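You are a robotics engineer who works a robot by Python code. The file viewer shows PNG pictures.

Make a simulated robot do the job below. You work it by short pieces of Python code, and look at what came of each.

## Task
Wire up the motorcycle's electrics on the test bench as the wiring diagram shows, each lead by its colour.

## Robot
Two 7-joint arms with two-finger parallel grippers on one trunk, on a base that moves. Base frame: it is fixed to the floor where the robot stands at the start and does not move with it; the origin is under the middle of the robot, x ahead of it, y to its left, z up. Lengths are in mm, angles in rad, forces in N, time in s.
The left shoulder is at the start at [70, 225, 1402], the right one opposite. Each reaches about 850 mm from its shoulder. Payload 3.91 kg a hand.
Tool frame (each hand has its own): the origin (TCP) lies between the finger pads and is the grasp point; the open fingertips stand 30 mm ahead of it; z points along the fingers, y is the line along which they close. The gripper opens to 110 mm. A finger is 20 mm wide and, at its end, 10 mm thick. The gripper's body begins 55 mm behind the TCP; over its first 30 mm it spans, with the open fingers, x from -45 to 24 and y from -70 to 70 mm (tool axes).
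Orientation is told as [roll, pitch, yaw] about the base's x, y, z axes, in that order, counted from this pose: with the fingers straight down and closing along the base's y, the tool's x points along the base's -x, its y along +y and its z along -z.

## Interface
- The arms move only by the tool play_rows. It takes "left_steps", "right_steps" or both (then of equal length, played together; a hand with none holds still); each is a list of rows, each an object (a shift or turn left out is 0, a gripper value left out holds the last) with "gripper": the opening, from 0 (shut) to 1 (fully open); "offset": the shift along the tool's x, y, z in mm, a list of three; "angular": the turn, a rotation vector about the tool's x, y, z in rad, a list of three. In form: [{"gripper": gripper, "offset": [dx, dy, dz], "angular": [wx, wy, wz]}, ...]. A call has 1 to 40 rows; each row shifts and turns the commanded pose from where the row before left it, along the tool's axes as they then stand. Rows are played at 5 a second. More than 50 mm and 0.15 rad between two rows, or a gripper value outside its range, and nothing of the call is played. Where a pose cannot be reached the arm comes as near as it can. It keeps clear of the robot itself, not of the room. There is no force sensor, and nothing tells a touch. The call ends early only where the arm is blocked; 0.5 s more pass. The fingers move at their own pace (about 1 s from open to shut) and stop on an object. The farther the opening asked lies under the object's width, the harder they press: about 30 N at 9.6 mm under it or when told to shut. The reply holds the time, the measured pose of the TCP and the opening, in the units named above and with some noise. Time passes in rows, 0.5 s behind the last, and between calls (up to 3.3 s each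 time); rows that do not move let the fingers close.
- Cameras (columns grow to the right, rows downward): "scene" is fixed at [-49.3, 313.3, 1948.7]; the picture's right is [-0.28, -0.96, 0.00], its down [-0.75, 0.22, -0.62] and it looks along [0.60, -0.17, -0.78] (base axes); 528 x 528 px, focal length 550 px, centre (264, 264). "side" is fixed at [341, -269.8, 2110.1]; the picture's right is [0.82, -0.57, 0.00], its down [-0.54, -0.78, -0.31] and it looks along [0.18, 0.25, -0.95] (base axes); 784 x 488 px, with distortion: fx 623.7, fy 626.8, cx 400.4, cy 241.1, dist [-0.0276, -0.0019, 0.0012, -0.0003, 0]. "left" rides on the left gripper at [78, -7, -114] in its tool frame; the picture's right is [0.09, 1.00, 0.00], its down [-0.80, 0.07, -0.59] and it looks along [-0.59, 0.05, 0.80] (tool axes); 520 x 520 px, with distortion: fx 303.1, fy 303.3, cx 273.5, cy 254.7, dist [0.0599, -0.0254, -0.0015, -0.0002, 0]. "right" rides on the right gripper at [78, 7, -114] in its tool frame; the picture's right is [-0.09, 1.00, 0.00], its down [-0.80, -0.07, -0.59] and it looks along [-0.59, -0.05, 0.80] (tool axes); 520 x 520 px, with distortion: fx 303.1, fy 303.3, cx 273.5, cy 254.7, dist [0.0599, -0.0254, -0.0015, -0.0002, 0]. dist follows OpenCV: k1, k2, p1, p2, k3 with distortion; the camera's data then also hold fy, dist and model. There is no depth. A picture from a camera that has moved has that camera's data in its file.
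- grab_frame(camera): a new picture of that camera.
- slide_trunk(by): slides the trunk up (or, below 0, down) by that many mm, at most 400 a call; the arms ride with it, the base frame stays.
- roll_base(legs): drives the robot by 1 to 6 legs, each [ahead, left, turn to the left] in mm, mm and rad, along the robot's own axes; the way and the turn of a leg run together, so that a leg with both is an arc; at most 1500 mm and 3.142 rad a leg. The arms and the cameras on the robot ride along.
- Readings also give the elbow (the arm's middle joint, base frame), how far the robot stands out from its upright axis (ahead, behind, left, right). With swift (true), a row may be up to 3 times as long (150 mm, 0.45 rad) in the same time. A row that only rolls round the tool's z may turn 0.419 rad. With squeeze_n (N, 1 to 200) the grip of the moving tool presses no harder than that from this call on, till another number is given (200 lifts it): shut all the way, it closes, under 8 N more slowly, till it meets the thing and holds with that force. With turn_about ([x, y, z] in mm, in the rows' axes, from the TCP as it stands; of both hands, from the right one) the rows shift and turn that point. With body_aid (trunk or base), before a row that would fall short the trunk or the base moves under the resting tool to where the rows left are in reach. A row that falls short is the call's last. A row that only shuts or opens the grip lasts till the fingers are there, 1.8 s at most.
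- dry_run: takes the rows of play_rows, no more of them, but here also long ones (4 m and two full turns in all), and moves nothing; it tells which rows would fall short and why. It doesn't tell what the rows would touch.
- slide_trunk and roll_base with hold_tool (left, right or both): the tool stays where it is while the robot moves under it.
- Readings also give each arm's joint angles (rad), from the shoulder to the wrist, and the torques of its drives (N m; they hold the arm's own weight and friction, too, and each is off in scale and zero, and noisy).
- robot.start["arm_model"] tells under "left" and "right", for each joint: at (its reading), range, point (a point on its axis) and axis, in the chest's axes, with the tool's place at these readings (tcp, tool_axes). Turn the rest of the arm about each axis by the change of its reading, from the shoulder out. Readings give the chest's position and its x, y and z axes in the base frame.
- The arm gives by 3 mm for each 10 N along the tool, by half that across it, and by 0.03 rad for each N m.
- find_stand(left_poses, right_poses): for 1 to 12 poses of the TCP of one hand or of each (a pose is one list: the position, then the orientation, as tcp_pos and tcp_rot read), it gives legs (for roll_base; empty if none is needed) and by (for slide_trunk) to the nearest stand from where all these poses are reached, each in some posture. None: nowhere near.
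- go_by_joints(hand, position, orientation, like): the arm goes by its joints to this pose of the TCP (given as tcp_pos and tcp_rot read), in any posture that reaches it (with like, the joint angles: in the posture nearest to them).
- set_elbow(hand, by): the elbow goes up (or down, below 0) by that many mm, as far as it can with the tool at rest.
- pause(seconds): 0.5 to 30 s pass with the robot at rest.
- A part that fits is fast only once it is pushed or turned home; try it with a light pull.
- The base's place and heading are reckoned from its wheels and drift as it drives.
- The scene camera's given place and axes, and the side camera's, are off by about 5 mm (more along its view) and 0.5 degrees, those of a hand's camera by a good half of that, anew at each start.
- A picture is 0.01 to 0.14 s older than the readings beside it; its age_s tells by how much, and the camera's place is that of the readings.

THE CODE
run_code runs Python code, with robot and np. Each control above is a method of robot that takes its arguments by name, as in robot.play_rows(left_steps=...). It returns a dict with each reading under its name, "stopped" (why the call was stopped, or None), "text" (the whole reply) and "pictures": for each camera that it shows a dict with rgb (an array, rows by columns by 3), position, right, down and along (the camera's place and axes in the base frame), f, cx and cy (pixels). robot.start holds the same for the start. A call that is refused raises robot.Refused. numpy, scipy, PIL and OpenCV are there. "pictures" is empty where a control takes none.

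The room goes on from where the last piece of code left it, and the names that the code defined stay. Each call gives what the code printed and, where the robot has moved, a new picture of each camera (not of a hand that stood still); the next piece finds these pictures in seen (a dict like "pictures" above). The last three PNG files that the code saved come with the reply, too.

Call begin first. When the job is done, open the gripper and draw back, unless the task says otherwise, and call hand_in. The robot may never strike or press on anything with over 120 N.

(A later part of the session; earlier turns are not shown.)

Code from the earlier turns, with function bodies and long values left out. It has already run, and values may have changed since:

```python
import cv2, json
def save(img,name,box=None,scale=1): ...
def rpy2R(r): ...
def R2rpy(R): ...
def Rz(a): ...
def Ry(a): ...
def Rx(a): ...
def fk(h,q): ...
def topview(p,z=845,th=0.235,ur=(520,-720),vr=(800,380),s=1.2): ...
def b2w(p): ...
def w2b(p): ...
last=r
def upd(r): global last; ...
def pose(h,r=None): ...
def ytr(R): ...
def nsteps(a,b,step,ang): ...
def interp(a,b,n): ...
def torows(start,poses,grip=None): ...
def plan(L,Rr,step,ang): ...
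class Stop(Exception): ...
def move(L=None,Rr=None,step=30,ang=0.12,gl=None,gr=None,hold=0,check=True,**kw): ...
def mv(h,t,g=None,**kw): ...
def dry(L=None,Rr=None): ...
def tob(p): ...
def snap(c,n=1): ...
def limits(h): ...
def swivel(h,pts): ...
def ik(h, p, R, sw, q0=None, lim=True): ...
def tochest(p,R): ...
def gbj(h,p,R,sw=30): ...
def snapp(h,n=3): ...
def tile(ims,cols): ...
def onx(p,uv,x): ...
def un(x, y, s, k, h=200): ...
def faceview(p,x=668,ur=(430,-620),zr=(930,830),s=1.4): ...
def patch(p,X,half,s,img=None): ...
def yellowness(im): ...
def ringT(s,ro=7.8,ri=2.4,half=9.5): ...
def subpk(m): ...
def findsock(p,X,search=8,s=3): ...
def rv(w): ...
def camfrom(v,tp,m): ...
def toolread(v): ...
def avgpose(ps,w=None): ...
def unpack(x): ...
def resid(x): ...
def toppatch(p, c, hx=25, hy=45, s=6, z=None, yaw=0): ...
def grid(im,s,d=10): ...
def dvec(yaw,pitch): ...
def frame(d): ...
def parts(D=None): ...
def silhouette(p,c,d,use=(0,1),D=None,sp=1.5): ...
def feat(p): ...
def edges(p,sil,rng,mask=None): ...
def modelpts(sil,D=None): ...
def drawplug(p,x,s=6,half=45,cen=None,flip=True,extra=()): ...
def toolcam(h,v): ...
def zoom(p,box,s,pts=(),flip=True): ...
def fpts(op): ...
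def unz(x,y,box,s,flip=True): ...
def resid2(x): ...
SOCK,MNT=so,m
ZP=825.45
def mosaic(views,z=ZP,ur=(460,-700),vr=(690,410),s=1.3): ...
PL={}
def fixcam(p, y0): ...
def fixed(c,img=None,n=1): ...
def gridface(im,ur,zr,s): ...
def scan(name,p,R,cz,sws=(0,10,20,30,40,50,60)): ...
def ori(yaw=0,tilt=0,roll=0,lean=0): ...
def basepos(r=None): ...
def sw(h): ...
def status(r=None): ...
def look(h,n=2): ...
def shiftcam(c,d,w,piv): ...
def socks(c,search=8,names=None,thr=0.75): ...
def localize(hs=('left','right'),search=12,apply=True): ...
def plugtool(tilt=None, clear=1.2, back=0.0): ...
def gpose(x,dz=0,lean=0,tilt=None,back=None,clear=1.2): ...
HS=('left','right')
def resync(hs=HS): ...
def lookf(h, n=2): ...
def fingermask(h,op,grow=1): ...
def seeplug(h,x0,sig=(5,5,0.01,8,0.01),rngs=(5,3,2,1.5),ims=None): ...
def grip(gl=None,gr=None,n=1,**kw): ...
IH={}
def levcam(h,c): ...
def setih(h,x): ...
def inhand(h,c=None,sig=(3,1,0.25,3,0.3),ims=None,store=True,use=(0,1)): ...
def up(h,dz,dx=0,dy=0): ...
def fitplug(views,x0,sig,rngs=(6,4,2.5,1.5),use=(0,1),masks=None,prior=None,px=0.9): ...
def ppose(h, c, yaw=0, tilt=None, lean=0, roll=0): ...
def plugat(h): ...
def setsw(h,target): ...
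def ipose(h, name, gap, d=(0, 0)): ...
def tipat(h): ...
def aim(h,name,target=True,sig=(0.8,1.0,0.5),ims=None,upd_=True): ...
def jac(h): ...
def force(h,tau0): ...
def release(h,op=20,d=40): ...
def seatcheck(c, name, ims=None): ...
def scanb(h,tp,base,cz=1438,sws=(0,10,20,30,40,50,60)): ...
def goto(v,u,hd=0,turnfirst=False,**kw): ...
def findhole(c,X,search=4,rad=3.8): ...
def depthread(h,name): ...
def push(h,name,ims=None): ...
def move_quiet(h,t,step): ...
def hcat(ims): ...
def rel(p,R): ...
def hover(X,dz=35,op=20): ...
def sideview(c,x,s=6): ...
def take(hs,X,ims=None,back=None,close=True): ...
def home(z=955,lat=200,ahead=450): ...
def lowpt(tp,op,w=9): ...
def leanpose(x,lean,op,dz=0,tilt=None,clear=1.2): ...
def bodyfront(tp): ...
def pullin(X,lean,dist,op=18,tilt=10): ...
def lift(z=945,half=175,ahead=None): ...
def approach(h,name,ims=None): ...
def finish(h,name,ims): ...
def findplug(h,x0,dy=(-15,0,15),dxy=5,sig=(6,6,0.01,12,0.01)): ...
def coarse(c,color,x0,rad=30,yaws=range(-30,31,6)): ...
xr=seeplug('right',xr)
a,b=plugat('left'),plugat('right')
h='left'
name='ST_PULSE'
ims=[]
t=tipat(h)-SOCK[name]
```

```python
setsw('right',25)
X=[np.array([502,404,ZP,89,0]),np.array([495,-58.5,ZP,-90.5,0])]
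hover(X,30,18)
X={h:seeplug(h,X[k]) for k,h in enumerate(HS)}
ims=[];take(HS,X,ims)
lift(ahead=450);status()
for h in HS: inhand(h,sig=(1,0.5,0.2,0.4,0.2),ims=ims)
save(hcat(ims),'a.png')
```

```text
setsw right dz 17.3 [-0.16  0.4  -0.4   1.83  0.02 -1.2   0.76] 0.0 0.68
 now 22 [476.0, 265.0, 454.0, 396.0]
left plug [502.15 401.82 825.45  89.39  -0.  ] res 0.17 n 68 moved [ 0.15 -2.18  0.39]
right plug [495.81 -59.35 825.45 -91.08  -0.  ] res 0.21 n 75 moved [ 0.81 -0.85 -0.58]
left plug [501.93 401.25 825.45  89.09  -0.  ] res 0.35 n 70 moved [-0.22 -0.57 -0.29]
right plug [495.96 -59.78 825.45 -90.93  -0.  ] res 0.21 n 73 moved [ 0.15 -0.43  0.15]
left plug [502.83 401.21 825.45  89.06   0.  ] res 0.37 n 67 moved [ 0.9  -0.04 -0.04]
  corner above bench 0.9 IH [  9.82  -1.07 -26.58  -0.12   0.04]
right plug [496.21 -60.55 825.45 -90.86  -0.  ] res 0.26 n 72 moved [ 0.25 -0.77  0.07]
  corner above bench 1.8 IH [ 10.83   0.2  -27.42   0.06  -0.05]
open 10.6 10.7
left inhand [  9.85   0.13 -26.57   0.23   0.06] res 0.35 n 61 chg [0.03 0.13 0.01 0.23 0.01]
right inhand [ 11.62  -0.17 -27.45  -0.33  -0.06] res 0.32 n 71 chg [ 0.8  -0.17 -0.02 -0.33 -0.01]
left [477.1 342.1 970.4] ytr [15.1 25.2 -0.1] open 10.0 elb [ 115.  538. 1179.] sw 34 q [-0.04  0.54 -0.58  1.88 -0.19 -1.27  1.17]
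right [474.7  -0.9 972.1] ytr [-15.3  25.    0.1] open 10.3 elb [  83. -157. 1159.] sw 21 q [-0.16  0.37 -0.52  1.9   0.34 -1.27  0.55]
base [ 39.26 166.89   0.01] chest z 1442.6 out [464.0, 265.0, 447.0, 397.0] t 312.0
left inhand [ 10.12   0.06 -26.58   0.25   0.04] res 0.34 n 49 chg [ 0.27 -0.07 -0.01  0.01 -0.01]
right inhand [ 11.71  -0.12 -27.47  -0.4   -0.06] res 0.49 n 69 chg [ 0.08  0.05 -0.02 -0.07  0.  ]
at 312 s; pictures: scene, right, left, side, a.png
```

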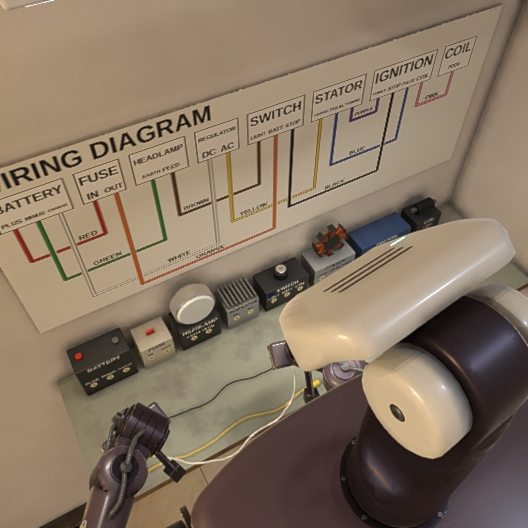

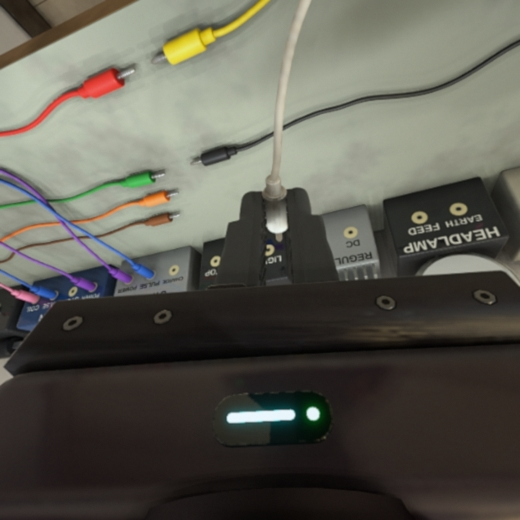

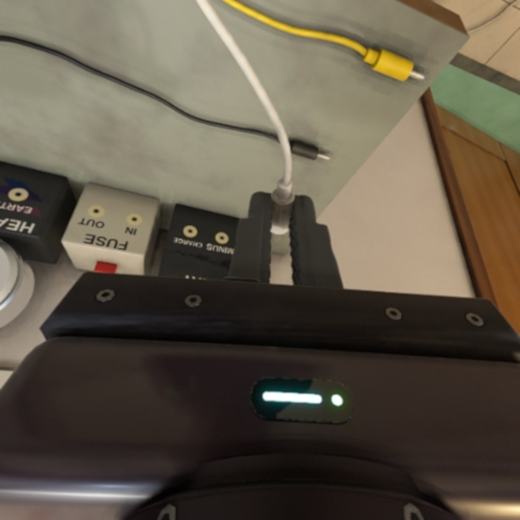

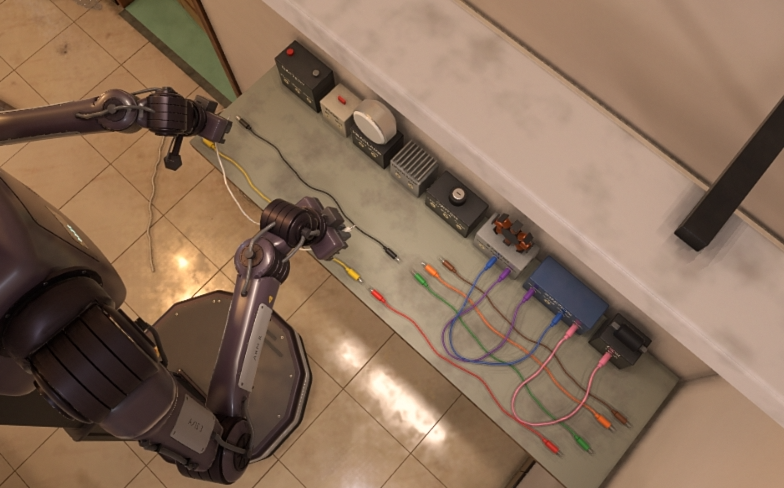

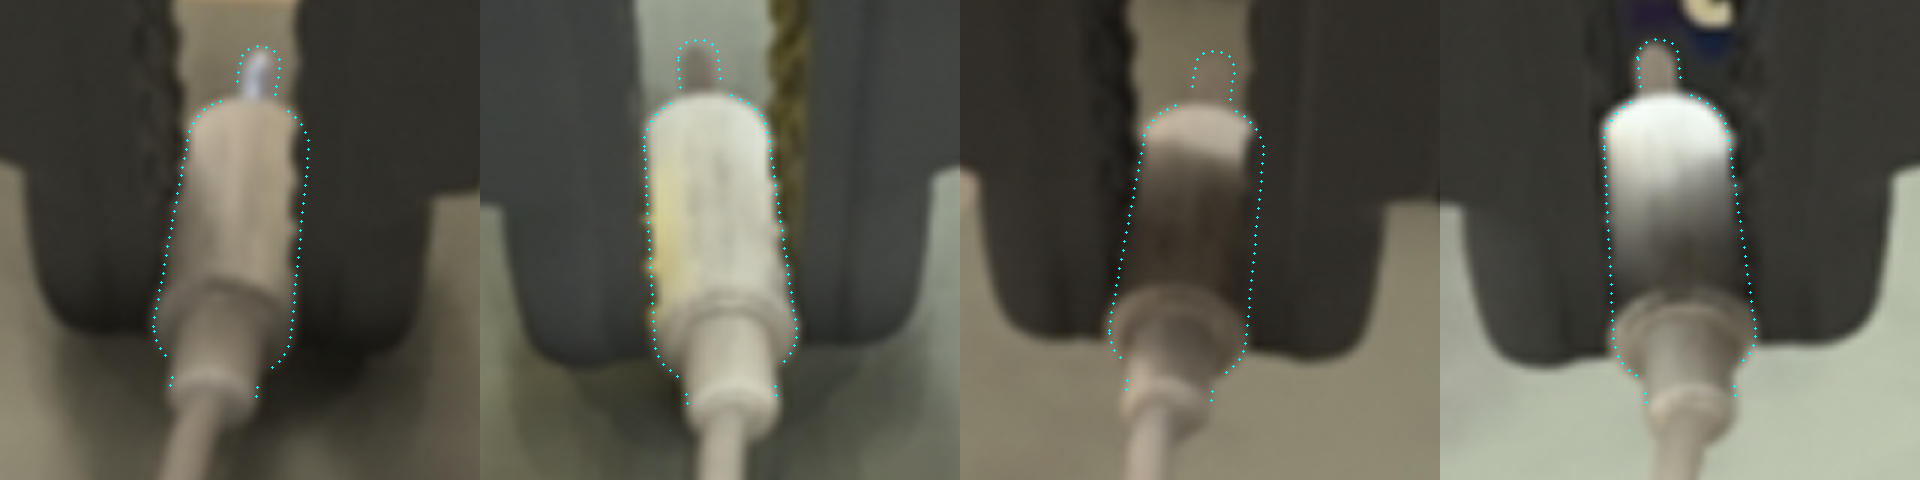

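```python
goto(125,165,0);localize(search=14);status()
def pre(h,name): return [ppose(h,[610,SOCK[name][1],915],0,tilt=21),ipose(h,name,20)]
move(L=pre('left','BAT_CHARGE'),Rr=pre('right','REG_DC'),step=15,hold=2);status()
def plugin(h,name,ims):
    approach(h,name,ims)
    t=tipat(h)-SOCK[name]
    if np.abs(t[1:]).max()>1.2: save(hcat(ims),'a.png');raise Stop()
    finish(h,name,ims)
ims=[];plugin('right','REG_DC',ims);save(hcat(ims),'a.png')
ims=[];plugin('left','BAT_CHARGE',ims);save(hcat(ims),'b.png')
```

```text
loc [ 0.46  0.56 -1.54] n [3, 7] hand z [ 0.16 -0.  ] max res 0.7
left [565.7 337.3 969.6] ytr [14.7 25.1 -0.1] open 10.0 elb [ 202.  534. 1177.] sw 34 q [-0.04  0.54 -0.58  1.89 -0.19 -1.27  1.17]
right [561.3  -5.  973.2] ytr [-15.7  24.9   0.1] open 10.3 elb [ 168. -155. 1160.] sw 21 q [-0.16  0.37 -0.52  1.9   0.34 -1.27  0.55]
base [124.11 169.83  -0.  ] chest z 1441.4 out [464.0, 265.0, 447.0, 397.0] t 313.8
left [620.7 299.4 881.9] ytr [-0.2 19.9 -0.2] open 10.0 elb [ 261.  481. 1165.] sw 31 q [ 0.17  0.33 -0.61  1.4  -0.32 -1.03  0.95]
right [617.8  28.1 883.6] ytr [ 0.4 20.2  0.1] open 10.3 elb [ 217.  -87. 1141.] sw 10 q [ 0.01  0.12 -0.36  1.43  0.01 -1.06  0.36]
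base [123.91 169.88  -0.  ] chest z 1442.5 out [518.0, 265.0, 390.0, 320.0] t 316.8
right inhand [ 11.45  -0.01 -27.48  -0.13  -0.05] res 0.54 n 71 chg [-0.26  0.11 -0.01 -0.13  0.01]
right REG_DC corr [-1.69  0.82  0.11] read [-1.59  1.08  0.1 ] n 5 hole 0.99 maxres 1.8 tip-sock [-21.92   1.08   0.13]
right REG_DC corr [ 0.17  0.24 -0.26] read [ 1.14 -0.1   0.16] n 5 hole 0.99 maxres 1.7 tip-sock [-9.77  0.41 -0.19]
right REG_DC corr [ 0.13 -0.59  0.27] read [ 0.11 -0.58 -0.11] n 5 hole 0.98 maxres 1.8 tip-sock [-6.92 -0.91  0.21]
right REG_DC corr [-0.32  0.37 -0.17] read [-0.37 -0.68  0.28] n 4 hole None maxres 0.8 tip-sock [-3.31  0.24 -0.16]
 gap -0.5 depth 0.6 side [-0.1 -0.2] F [ 4.9  2.  -4.9] slip -0.4
 gap -6.0 depth 4.0 side [0.1 0.3] F [ 7.   2.2 -3.3] slip -0.4
 gap -13.0 depth 8.3 side [ 0.3 -0.8] F [12.3  3.1 -6.7] slip -0.5
 gap -19.0 depth 12.8 side [-0.6 -2.5] F [14.2  2.4 -5.8] slip -1.2
 gap -21.0 depth 14.9 side [ 0.2 -1.7] F [14.4  2.5 -6.3] slip -1.8
 gap -23.0 depth 14.3 side [ 0.9 -1.9] F [17.   3.2 -4.9] slip -2.3
SLIP
 gap -15.9 depth 14.6 side [ 0.5 -1.8] F [0.5 1.3 0.6] slip -2.8
open 10.0 19.2
REG_DC body gap 1.14 dy 0.08 [-0.14  0.01] res 0.28 64 5
left inhand [ 10.     0.25 -26.6   -0.02   0.04] res 0.37 n 59 chg [-0.12  0.19 -0.02 -0.02 -0.  ]
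left BAT_CHARGE corr [-1.65 -1.03  0.7 ] read [-1.41 -0.79 -0.17] n 4 hole 0.87 maxres 1.4 tip-sock [-21.73  -0.95   0.74]
left BAT_CHARGE corr [ 0.41 -0.19 -0.43] read [0.35 0.45 0.14] n 4 hole 0.91 maxres 1.0 tip-sock [-9.55 -0.32 -0.39]
left BAT_CHARGE corr [-0.57  0.47 -0.25] read [-0.58  0.76 -0.46] n 3 hole 0.82 maxres 1.1 tip-sock [-7.53  0.32 -0.2 ]
left BAT_CHARGE corr [ 0.69  0.42 -0.13] read [ 0.6   1.36 -0.18] n 3 hole None maxres 1.7 tip-sock [-2.3   0.53 -0.12]
 gap -0.5 depth -0.0 side [-0.3  0.5] F [ 2.9 -2.1 -1.9] slip -0.3
 gap -6.0 depth 4.7 side [-0.7 -0.1] F [ 7.7 -1.7 -6.2] slip -0.3
 gap -13.0 depth 9.3 side [-0.6  0.2] F [13.5 -3.3 -6.3] slip -0.3
 gap -19.0 depth 13.3 side [-0.1  0.2] F [14.9 -4.  -8.3] slip -0.8
 gap -21.0 depth 13.5 side [-0.8 -0.2] F [ 20.3  -3.7 -10.1] slip -0.8
 gap -14.4 depth 13.0 side [-0.6  0.3] F [ 4.7 -3.1 -2.1] slip -0.8
open 19.3 19.2
BAT_CHARGE body gap 0.36 dy 0.15 [ 0.15 -0.01] res 0.53 60 5
at 341 s; pictures: scene, right, left, side, a.png, b.png
```

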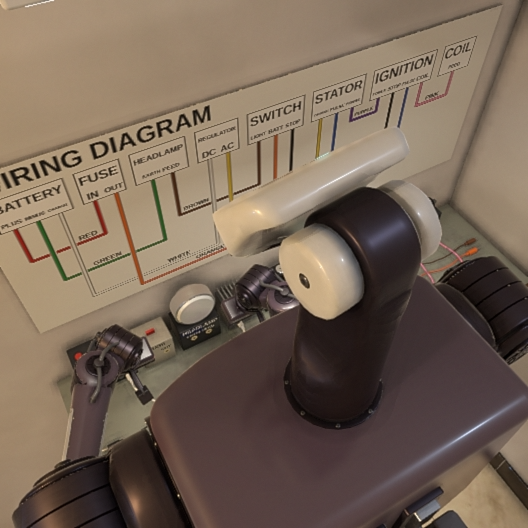

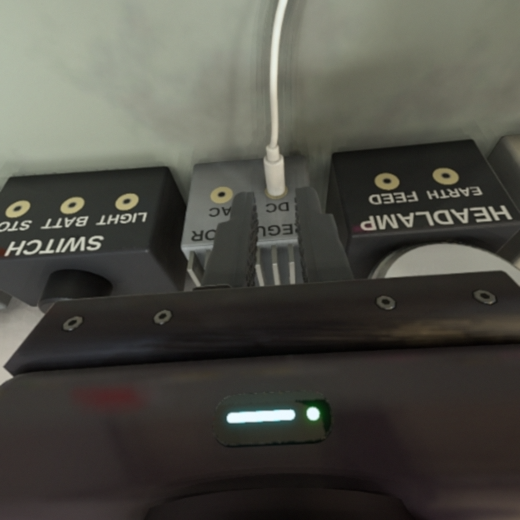

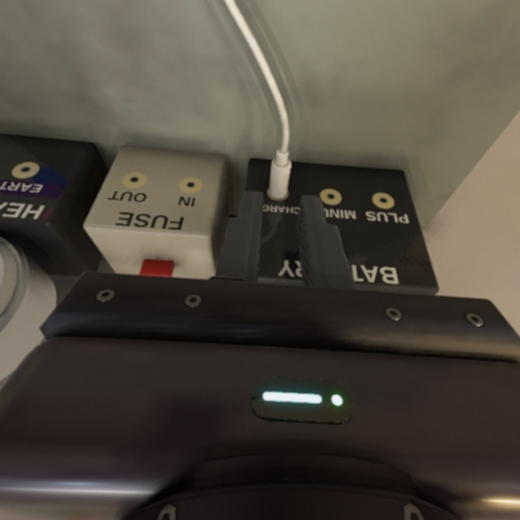

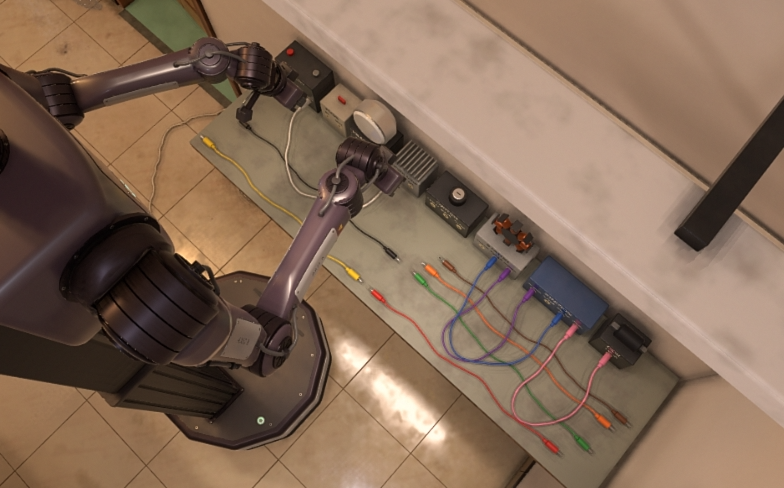

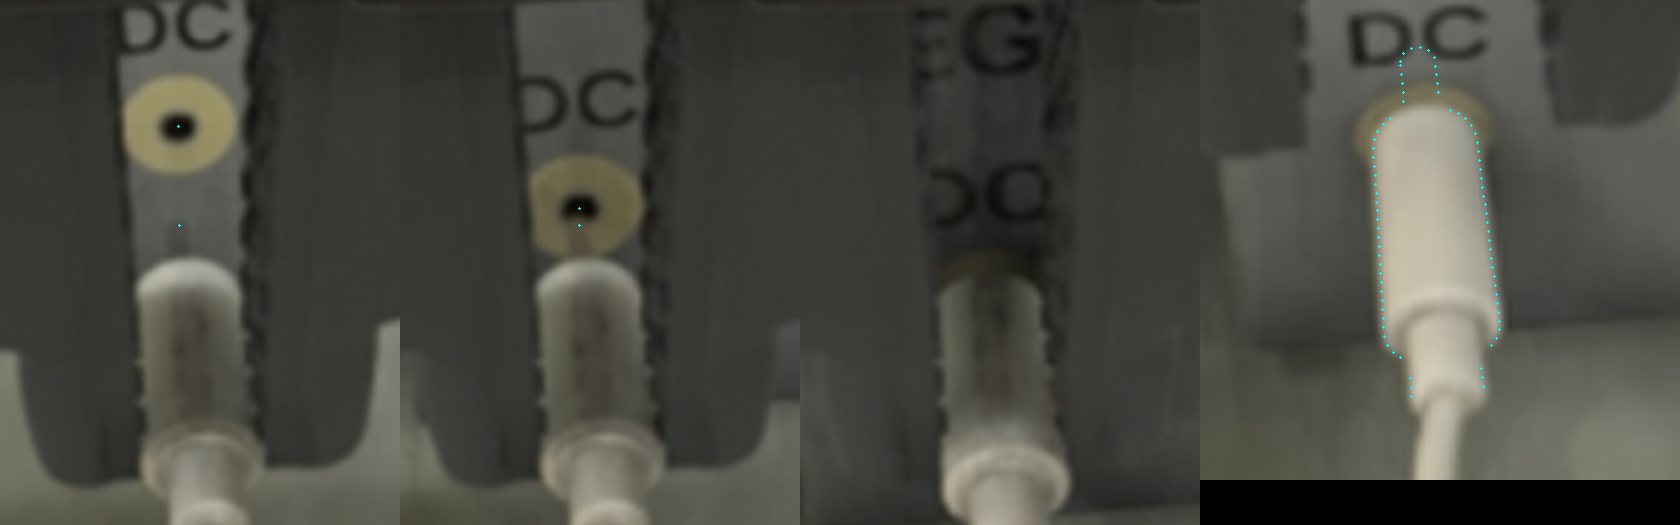

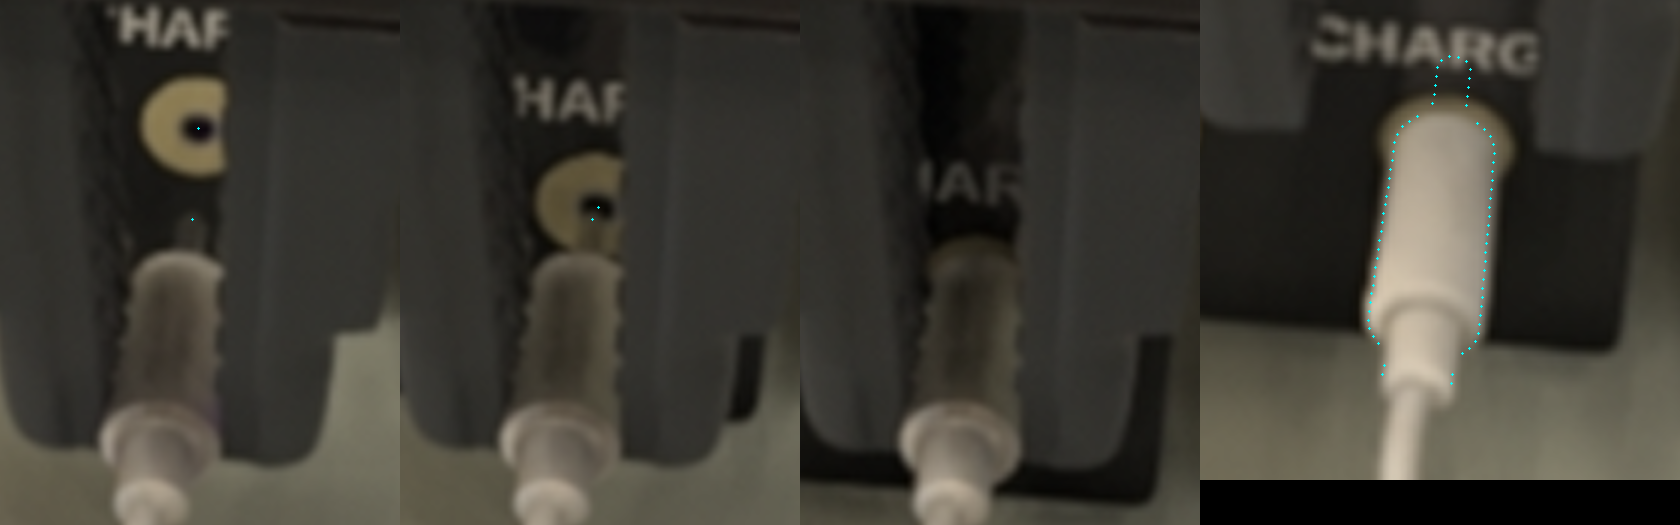

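```python
def repress(h,name,ims):
    IH[h]=np.array([10.2,0,-21.0,0,0])
    T=ipose(h,name,-13.4);p,R=T
    mv(h,(p-R[:,2]*28,R),g=19,step=12,hold=2);aim(h,name,target=False,sig=(1,1.2,.6))
    mv(h,ipose(h,name,-13.4),step=5,hold=2);aim(h,name,target=False,sig=(.7,.8,.5))
    mv(h,ipose(h,name,-13.4),step=5,hold=1)
    grip(**{'gl' if h=='left' else 'gr':0},n=2)
    tau0=np.array(last[h+'_joint torques']);c0=look(h,3)
    for gap in (-18,-22,-13.6):
        move_quiet(h,ipose(h,name,gap),1.5);c,t=depthread(h,name);print(' gap',gap,'read',t.round(1),'F',force(h,tau0).round(1))
    # shift of the unit's face in the picture, before against after
    f=lambda c:cv2.cvtColor(c['rgb'],cv2.COLOR_RGB2GRAY).astype(np.float32)
    sh=[]
    for x0,x1 in ((60,200),(350,490)):
        m=cv2.matchTemplate(f(c)[170:278,x0-8:x1+8],f(c0)[178:270,x0:x1],cv2.TM_CCOEFF_NORMED);k=subpk(m);sh.append(None if k is None else (round(k[0]-8,2),round(k[1]-8,2)))
    print(' face shift px',sh)
    ims.append(zoom(c0,(235,180,315,285),5));ims.append(zoom(c,(235,180,315,285),5))
    release(h,19,50);seatcheck(look(h,3),name,ims)
ims=[];repress('right','REG_DC',ims);save(hcat(ims),'a.png')
```

```text
right REG_DC corr [-1.21  0.21 -0.1 ] read [-0.6  -1.07  0.22] n 4 hole None maxres 1.2 tip-sock [ 2.62  0.38 26.22]
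right REG_DC corr [ 0.49  0.45 -0.37] read [ 1.03 -0.5   0.06] n 4 hole None maxres 0.7 tip-sock [13.82  0.34 -0.48]
open 19.3 10.4
 gap -18 read [13.5  0.1  0.5] F [ 9.7  0.5 -3.3]
 gap -22 read [13.9 -0.6  0.5] F [17.7  0.7 -6.4]
 gap -13.6 read [14.3 -0.3  0.5] F [-1.7 -1.5  3.4]
 face shift px [(np.float64(-0.51), np.float64(-0.09)), (np.float64(0.09), np.float64(-0.34))]
open 19.3 19.2
REG_DC body gap 0.77 dy -0.01 [-0.07  0.01] res 0.31 63 4
at 351 s; pictures: scene, side, a.png
```

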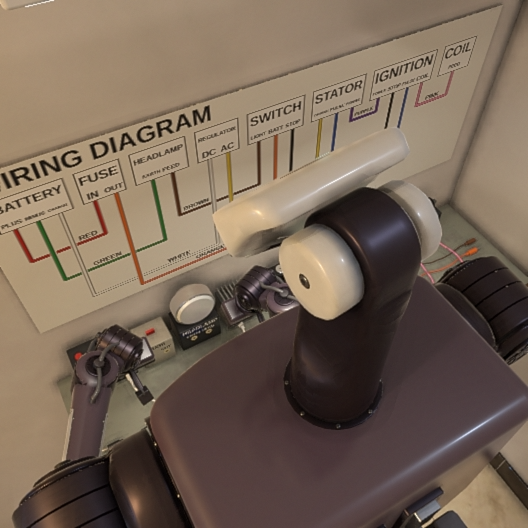

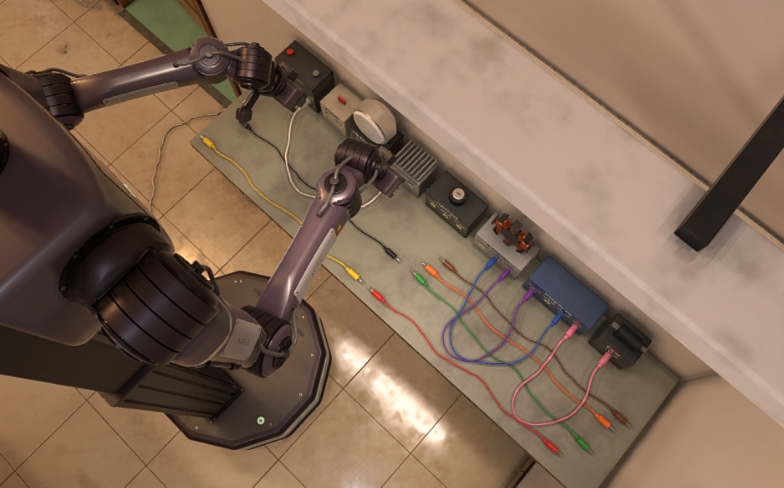

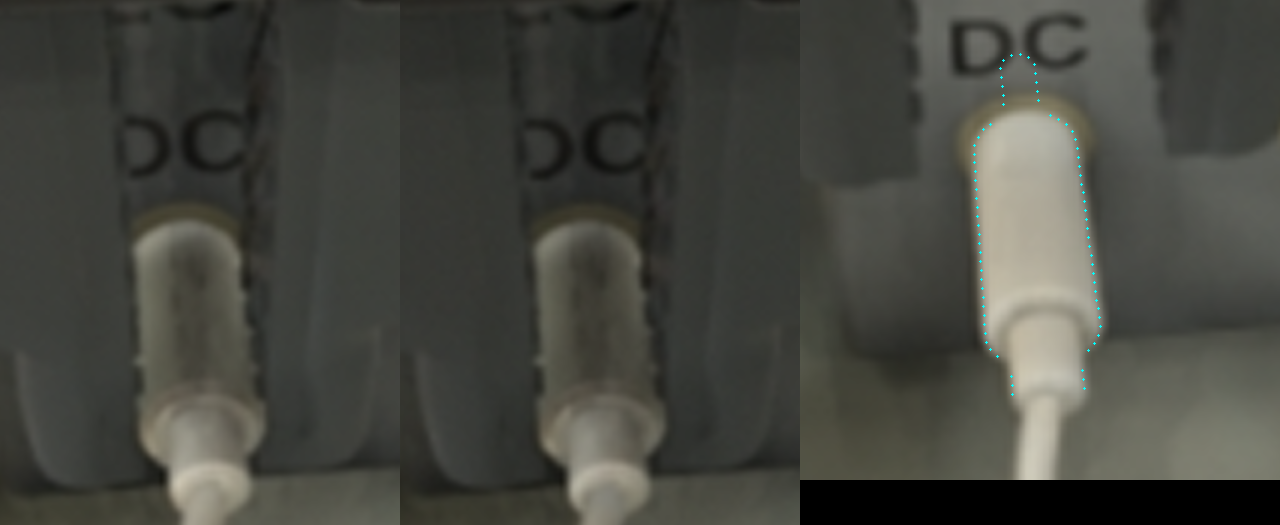

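```python
move(L=[([590,320,955],ori(0,23)),rel([440,200,950],ori(15,25))],Rr=[([590,10,955],ori(0,23)),rel([440,-200,950],ori(-15,25))],step=25)
setsw('right',24)
goto(55,162,0);localize(search=12)
save(mosaic([fixed('side')]),'a.png')
X=[PL['black',0],PL['black',1]]
hover(X,30,19)
X={h:seeplug(h,X[k]) for k,h in enumerate(HS)}
ims=[];take(HS,X,ims);status()
a,b=plugat('left'),plugat('right')
move(L=[ppose('left',a+[0,-1,10],90),ppose('left',a+[-15,-2,50],90,lean=10),ppose('left',[470,a[1]+5,885],90,lean=10)],
     Rr=[ppose('right',b+[0,1,10],-90),ppose('right',b+[-15,2,50],-90,lean=10),ppose('right',[470,b[1]+9,885],-90,lean=10)],step=8,hold=2);status()
save(hcat(ims),'b.png');save(mosaic([fixed('side')]),'c.png')
```

```text
setsw right dz 7.1 [-0.18  0.39 -0.41  1.84  0.09 -1.19  0.7 ] 0.0 0.67
 now 23 [466.0, 265.0, 452.0, 399.0]
loc [-2.61 -0.74 -0.11] n [3, 4] hand z [1.36 0.8 ] max res 2.3
left plug [542.27 386.26 825.45  89.4   -0.  ] res 0.20 n 68 moved [-2.55  0.94 -0.28]
right plug [541.45 -77.   825.45 -90.35  -0.  ] res 0.09 n 71 moved [-2.1  -1.21 -0.11]
left plug [542.44 385.42 825.45  89.79  -0.  ] res 0.24 n 70 moved [ 0.17 -0.83  0.39]
right plug [541.85 -76.61 825.45 -90.42  -0.  ] res 0.21 n 74 moved [ 0.41  0.39 -0.07]
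left plug [542.93 385.75 825.45  89.97  -0.  ] res 0.23 n 68 moved [0.49 0.33 0.18]
  corner above bench 1.2 IH [  9.87  -0.54 -26.81   0.13  -0.07]
right plug [542.72 -76.69 825.45 -90.5   -0.  ] res 0.17 n 73 moved [ 0.87 -0.08 -0.08]
  corner above bench 1.4 IH [ 10.25   0.52 -27.04  -0.13  -0.03]
open 10.5 10.3
left inhand [ 10.11   0.25 -26.84   0.33  -0.11] res 0.33 n 53 chg [ 0.24  0.25 -0.03  0.33 -0.03]
right inhand [ 10.64  -0.35 -27.06  -0.98  -0.06] res 0.46 n 71 chg [ 0.39 -0.35 -0.02 -0.98 -0.03]
left [543.4 374.8 851.4] ytr [90.  20.2  0.1] open 10.5 elb [ 225.  406. 1157.] sw 16 q [ 0.28  0.1  -0.53  1.03  0.46 -1.36  1.6 ]
right [542.3 -66.9 852.6] ytr [-90.2  20.1  -0.1] open 10.3 elb [ 227.  -55. 1161.] sw 3 q [ 0.29 -0.01 -0.4   0.95  0.81 -1.26  1.18]
base [ 53.01 158.52  -0.  ] chest z 1441.8 out [545.0, 265.0, 319.0, 285.0] t 363.2
left [464.1 379.4 910.3] ytr [89.9 20.1 -9.9] open 10.3 elb [ 140.  489. 1160.] sw 29 q [ 0.01  0.4  -0.71  1.63  0.65 -1.45  1.69]
right [464.4 -56.1 912. ] ytr [-90.1  20.4   9.8] open 10.4 elb [ 148. -124. 1149.] sw 18 q [ 0.02  0.24 -0.69  1.54  1.19 -1.38  1.13]
base [ 52.92 158.54  -0.  ] chest z 1443.0 out [459.0, 265.0, 408.0, 360.0] t 367.3
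at 367 s; pictures: scene, right, left, side, a.png, b.png, c.png
```

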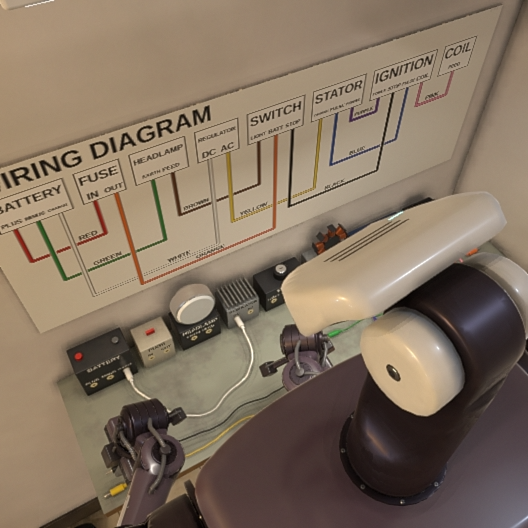

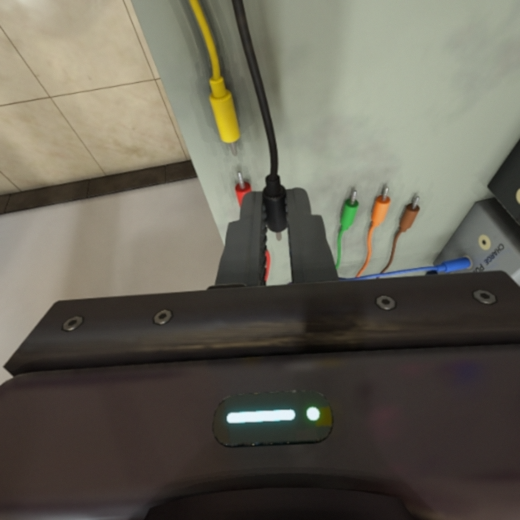

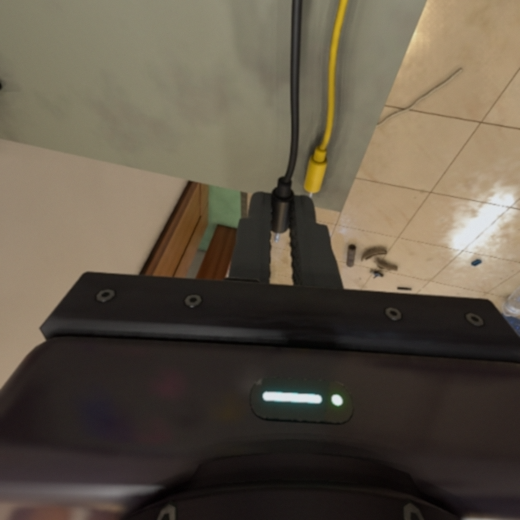

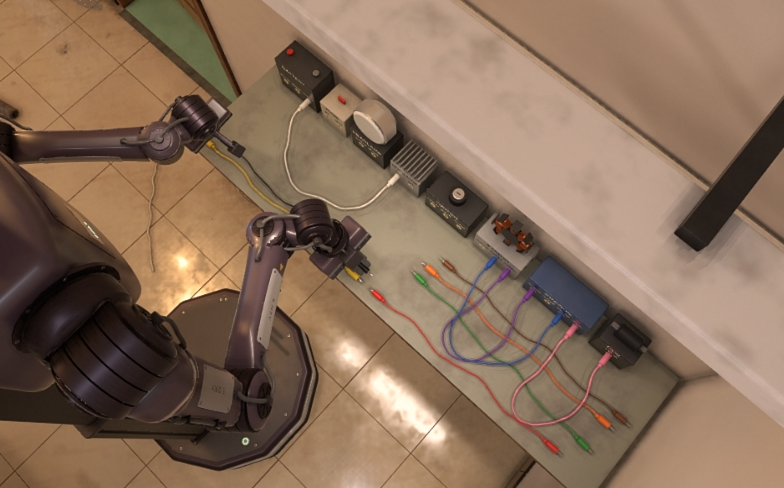

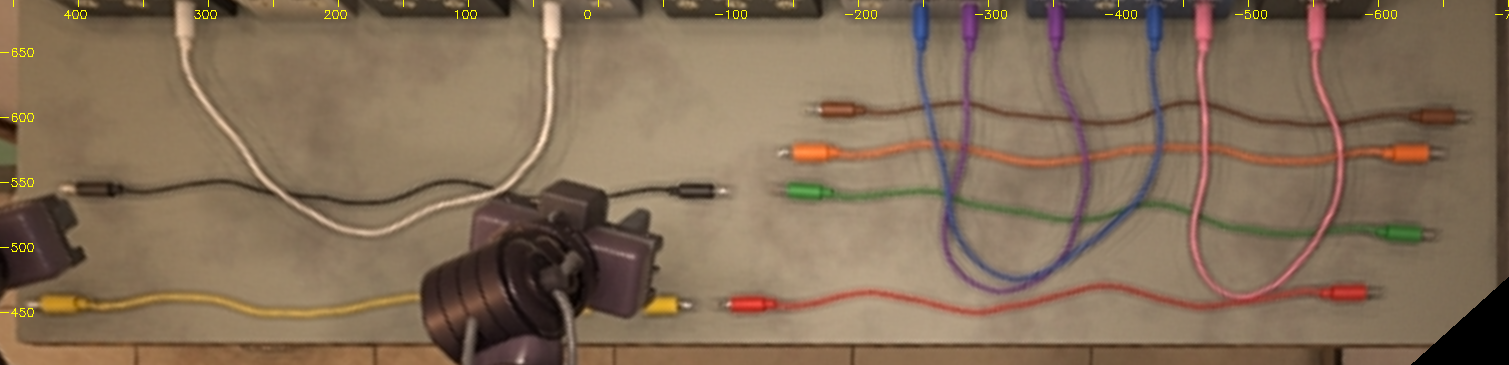

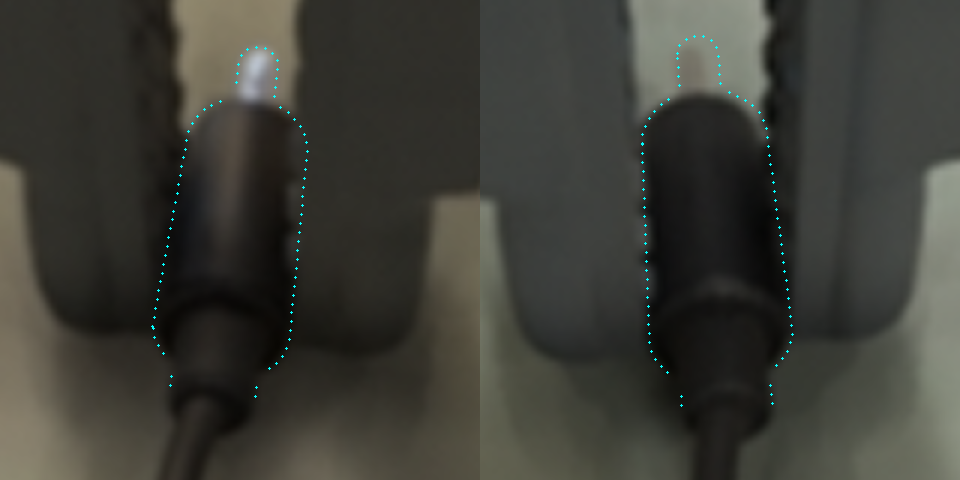

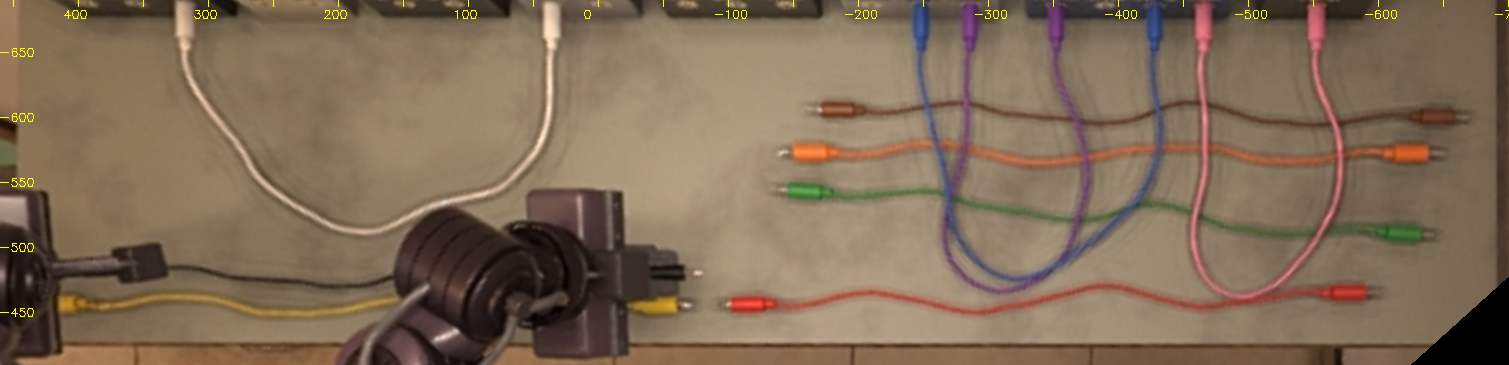

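```python
def setdown(color,v,ul,ur):
    move(L=ppose('left',[v,ul-1,860],90,lean=6),Rr=ppose('right',[v,ur+1,860],-90,lean=6),step=10)
    move(L=ppose('left',[v,ul,833],90),Rr=ppose('right',[v,ur,833],-90),step=8,hold=2)
    for h in HS: lookf(h)
    move(L=ppose('left',[v,ul,ZP+0.1],90),Rr=ppose('right',[v,ur,ZP+0.1],-90),step=3,hold=2)
    grip(18,18,n=3)
    move(L=gpose([v,ul,ZP,90,0],15),Rr=gpose([v,ur,ZP,-90,0],15),step=8)
    move(L=gpose([v,ul,ZP,90,0],35,8),Rr=gpose([v,ur,ZP,-90,0],35,8),step=12,hold=1)
    PL[color,0]=seeplug('left',np.array([v,ul,ZP,90,0]));PL[color,1]=seeplug('right',np.array([v,ur,ZP,-90,0]))
setdown('black',488,403,-59)
home();setsw('right',14);status()
for base in ((5,-250,0),(5,-220,0),(0,-200,-15),(20,-220,-10)):
    scanb('left',gpose([456,-115,ZP,90,0]),base,1441,sws=(0,10,20,30));scanb('right',gpose([465,-574,ZP,-90,0]),base,1441,sws=(0,10,20,30))
for base in ((140,-250,0),(130,-220,-15),(130,-240,-10)):
    scanb('left',gpose([606,-184,ZP,90,0]),base,1441,sws=(0,10,20,30));scanb('right',gpose([600,-644,ZP,-90,0]),base,1441,sws=(0,10,20,30))
```

```text
open 18.4 18.2
left plug [486.26 403.27 825.45  89.35  -0.  ] res 0.14 n 69 moved [-1.74  0.27 -0.65]
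right plug [488.3  -58.87 825.45 -89.83  -0.  ] res 0.08 n 74 moved [0.3  0.13 0.17]
setsw right dz -7.2 [-0.21  0.24 -0.34  1.83  0.31 -1.18  0.36] 0.0 0.65
 now 20 [475.0, 265.0, 444.0, 385.0]
left [503.9 356.8 955.1] ytr [15.  25.2  0.1] open 18.4 elb [ 121.  526. 1178.] sw 34 q [-0.07  0.52 -0.49  1.82 -0.2  -1.2   1.1 ]
right [502.4 -41.2 956.2] ytr [-14.9  25.2   0.2] open 18.2 elb [  89. -153. 1159.] sw 20 q [-0.19  0.33 -0.37  1.84  0.17 -1.2   0.58]
base [ 52.92 158.54  -0.  ] chest z 1442.6 out [475.0, 265.0, 444.0, 385.0] t 379.1
left (5, -250, 0) [ 448.  125. -589.]  0:0.30(182,q4 0.9,q6 -1.3) 10:0.40(210,q4 1.0,q6 -1.4) 20:0.50(239,q4 1.1,q6 -1.5) 30:0.34(253,q4 1.1,q6 -1.4)
right (5, -250, 0) [ 457. -314. -589.]  0:0.43(230,q4 1.1,q6 -1.2) 10:0.52(256,q4 1.1,q6 -1.3) 20:0.62(285,q4 1.2,q6 -1.3) 30:0.66(313,q4 1.2,q6 -1.3)
left (5, -220, 0) [ 448.   95. -589.]  0:0.27(171,q4 0.9,q6 -1.3) 10:0.36(197,q4 1.0,q6 -1.4) 20:0.45(224,q4 1.0,q6 -1.5) 30:0.27(234,q4 1.0,q6 -1.4)
right (5, -220, 0) [ 457. -344. -589.]  0:0.44(235,q4 1.1,q6 -1.2) 10:0.53(261,q4 1.1,q6 -1.2) 20:0.63(289,q4 1.2,q6 -1.3) 30:0.69(317,q4 1.2,q6 -1.3)
left (0, -200, -15) [ 418.  191. -589.]  0:0.37(204,q4 1.0,q6 -1.4) 10:0.47(234,q4 1.1,q6 -1.5) 20:0.49(269,q4 1.2,q6 -1.5) 30:0.01(283,q4 1.2,q6 -1.5)
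right (0, -200, -15) [ 540. -231. -589.]  0:0.36(207,q4 0.8,q6 -1.1) 10:0.43(227,q4 0.8,q6 -1.2) 20:0.51(248,q4 0.8,q6 -1.2) 30:0.57(266,q4 0.9,q6 -1.2)
left (20, -220, -10) [ 410.  169. -589.]  0:0.34(201,q4 1.1,q6 -1.4) 10:0.47(231,q4 1.2,q6 -1.5) 20:0.49(268,q4 1.3,q6 -1.5) 30:0.03(281,q4 1.2,q6 -1.5)
right (20, -220, -10) [ 495. -262. -589.]  0:0.40(219,q4 1.0,q6 -1.2) 10:0.49(244,q4 1.0,q6 -1.2) 20:0.58(270,q4 1.1,q6 -1.3) 30:0.67(295,q4 1.1,q6 -1.3)
left (140, -250, 0) [ 463.   56. -589.]  0:0.19(149,q4 0.7,q6 -1.3) 10:0.27(172,q4 0.8,q6 -1.4) 20:0.34(192,q4 0.9,q6 -1.4) 30:0.29(198,q4 0.8,q6 -1.4)
right (140, -250, 0) [ 457. -384. -589.]  0:0.46(244,q4 1.1,q6 -1.1) 10:0.55(268,q4 1.1,q6 -1.2) 20:0.64(295,q4 1.1,q6 -1.3) 30:0.73(322,q4 1.2,q6 -1.3)
left (130, -220, -15) [ 450.  148. -589.]  0:0.31(187,q4 0.9,q6 -1.4) 10:0.41(214,q4 1.0,q6 -1.5) 20:0.50(242,q4 1.1,q6 -1.5) 30:0.03(250,q4 1.0,q6 -1.5)
right (130, -220, -15) [ 558. -278. -589.]  0:0.40(222,q4 0.7,q6 -1.1) 10:0.47(239,q4 0.7,q6 -1.1) 20:0.53(257,q4 0.8,q6 -1.2) 30:0.59(273,q4 0.8,q6 -1.2)
left (130, -240, -10) [ 458.  128. -589.]  0:0.29(179,q4 0.9,q6 -1.4) 10:0.38(205,q4 0.9,q6 -1.4) 20:0.47(231,q4 1.0,q6 -1.5) 30:0.15(240,q4 0.9,q6 -1.4)
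right (130, -240, -10) [ 528. -307. -589.]  0:0.43(230,q4 0.8,q6 -1.1) 10:0.50(251,q4 0.9,q6 -1.2) 20:0.58(273,q4 0.9,q6 -1.2) 30:0.66(293,q4 0.9,q6 -1.2)
at 379 s; pictures: scene, right, left, side
```

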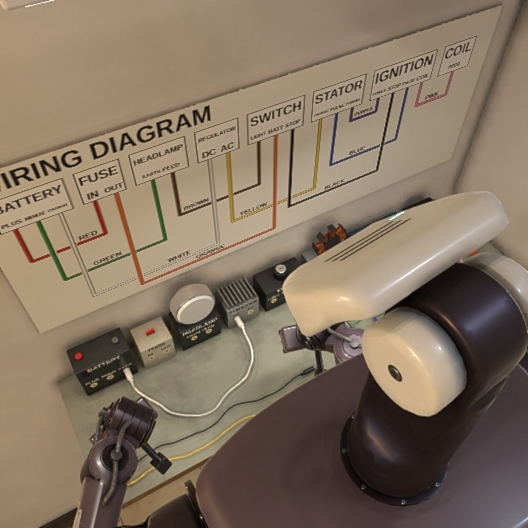

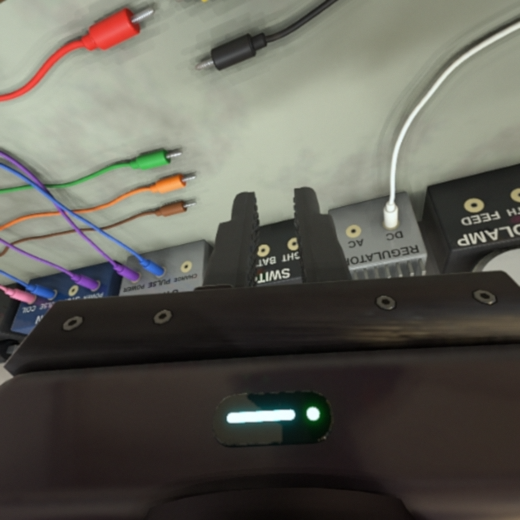

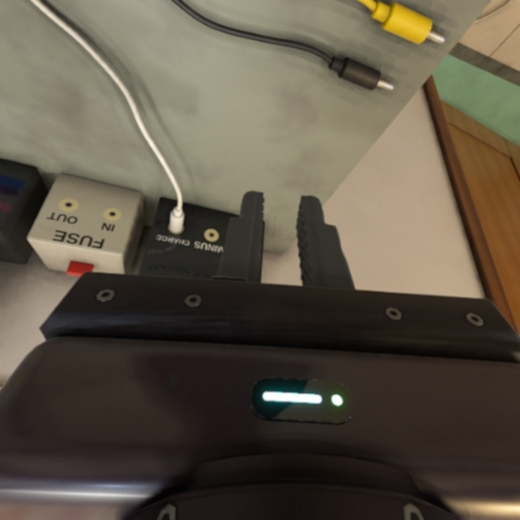

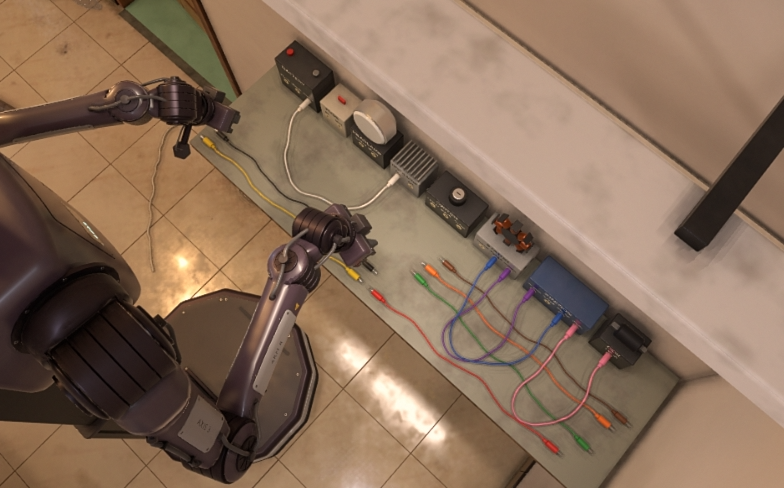

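```python
def wallgap(): 
    b=basepos();g=b[1]-last['stands out'][3]+690;print('wall gap %.0f'%g);return g
def hover(X,dz=35,op=20):
    wp=[[],[]]
    for k,h in enumerate(HS):
        sg=1-2*k
        wp[k]=[(np.array([X[k][0]-30,max(X[k][1]-sg*12,-540),915.]),ori(sg*45,22,0,12)),gpose(X[k],dz,8)]
        if k==1 and X[k][1]<-560: wp[k].insert(1,gpose(np.r_[X[k][0],max(X[k][1],-580),X[k][2:]],dz+20,10))
    if len(wp[1])==3: wp[0].insert(1,gpose(X[0],dz+20,10))
    for i in range(len(wp[0])):
        move(L=wp[0][i],Rr=wp[1][i],gl=op,gr=op,hold=2 if i==len(wp[0])-1 else 0,step=20)
        if basepos()[1]<-150 and wallgap()<15: raise Stop()
goto(-5,-232,0);localize(search=14);wallgap()
X=[np.array([456,-115,ZP,90,0]),np.array([465,-574,ZP,-90,0])]
hover(X,30,19);status()
ims=[];X={h:seeplug(h,X[k],rngs=(7,5,3,2,1.5),ims=ims) for k,h in enumerate(HS)}
save(hcat(ims),'a.png')
```

```text
loc [-0.93 -0.97 -8.77] n [4, 1] hand z [-0.42  0.35] max res 0.7
wall gap 73
wall gap 93
wall gap 104
wall gap 105
left [ 452.4 -125.4  881.5] ytr [89.9 20.  -8.1] open 18.4 elb [ 153.   -2. 1153.] sw 17 q [ 0.25  0.09 -0.87  1.2   0.73 -1.43  1.7 ]
right [ 461.1 -564.3  882.6] ytr [-89.8  20.    8.1] open 18.2 elb [ 100. -488. 1145.] sw 8 q [ 0.04  0.11 -0.15  1.34  0.73 -1.18  1.04]
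base [  -2.35 -233.4     0.01] chest z 1442.8 out [513.0, 265.0, 314.0, 352.0] t 387.9
left plug [ 455.   -115.18  825.45   90.8    -0.  ] res 0.20 n 70 moved [-1.   -0.18  0.8 ]
right plug [ 465.06 -577.47  825.45  -89.53   -0.  ] res 0.10 n 72 moved [ 0.06 -3.47  0.47]
at 388 s; pictures: scene, right, left, side, a.png
```

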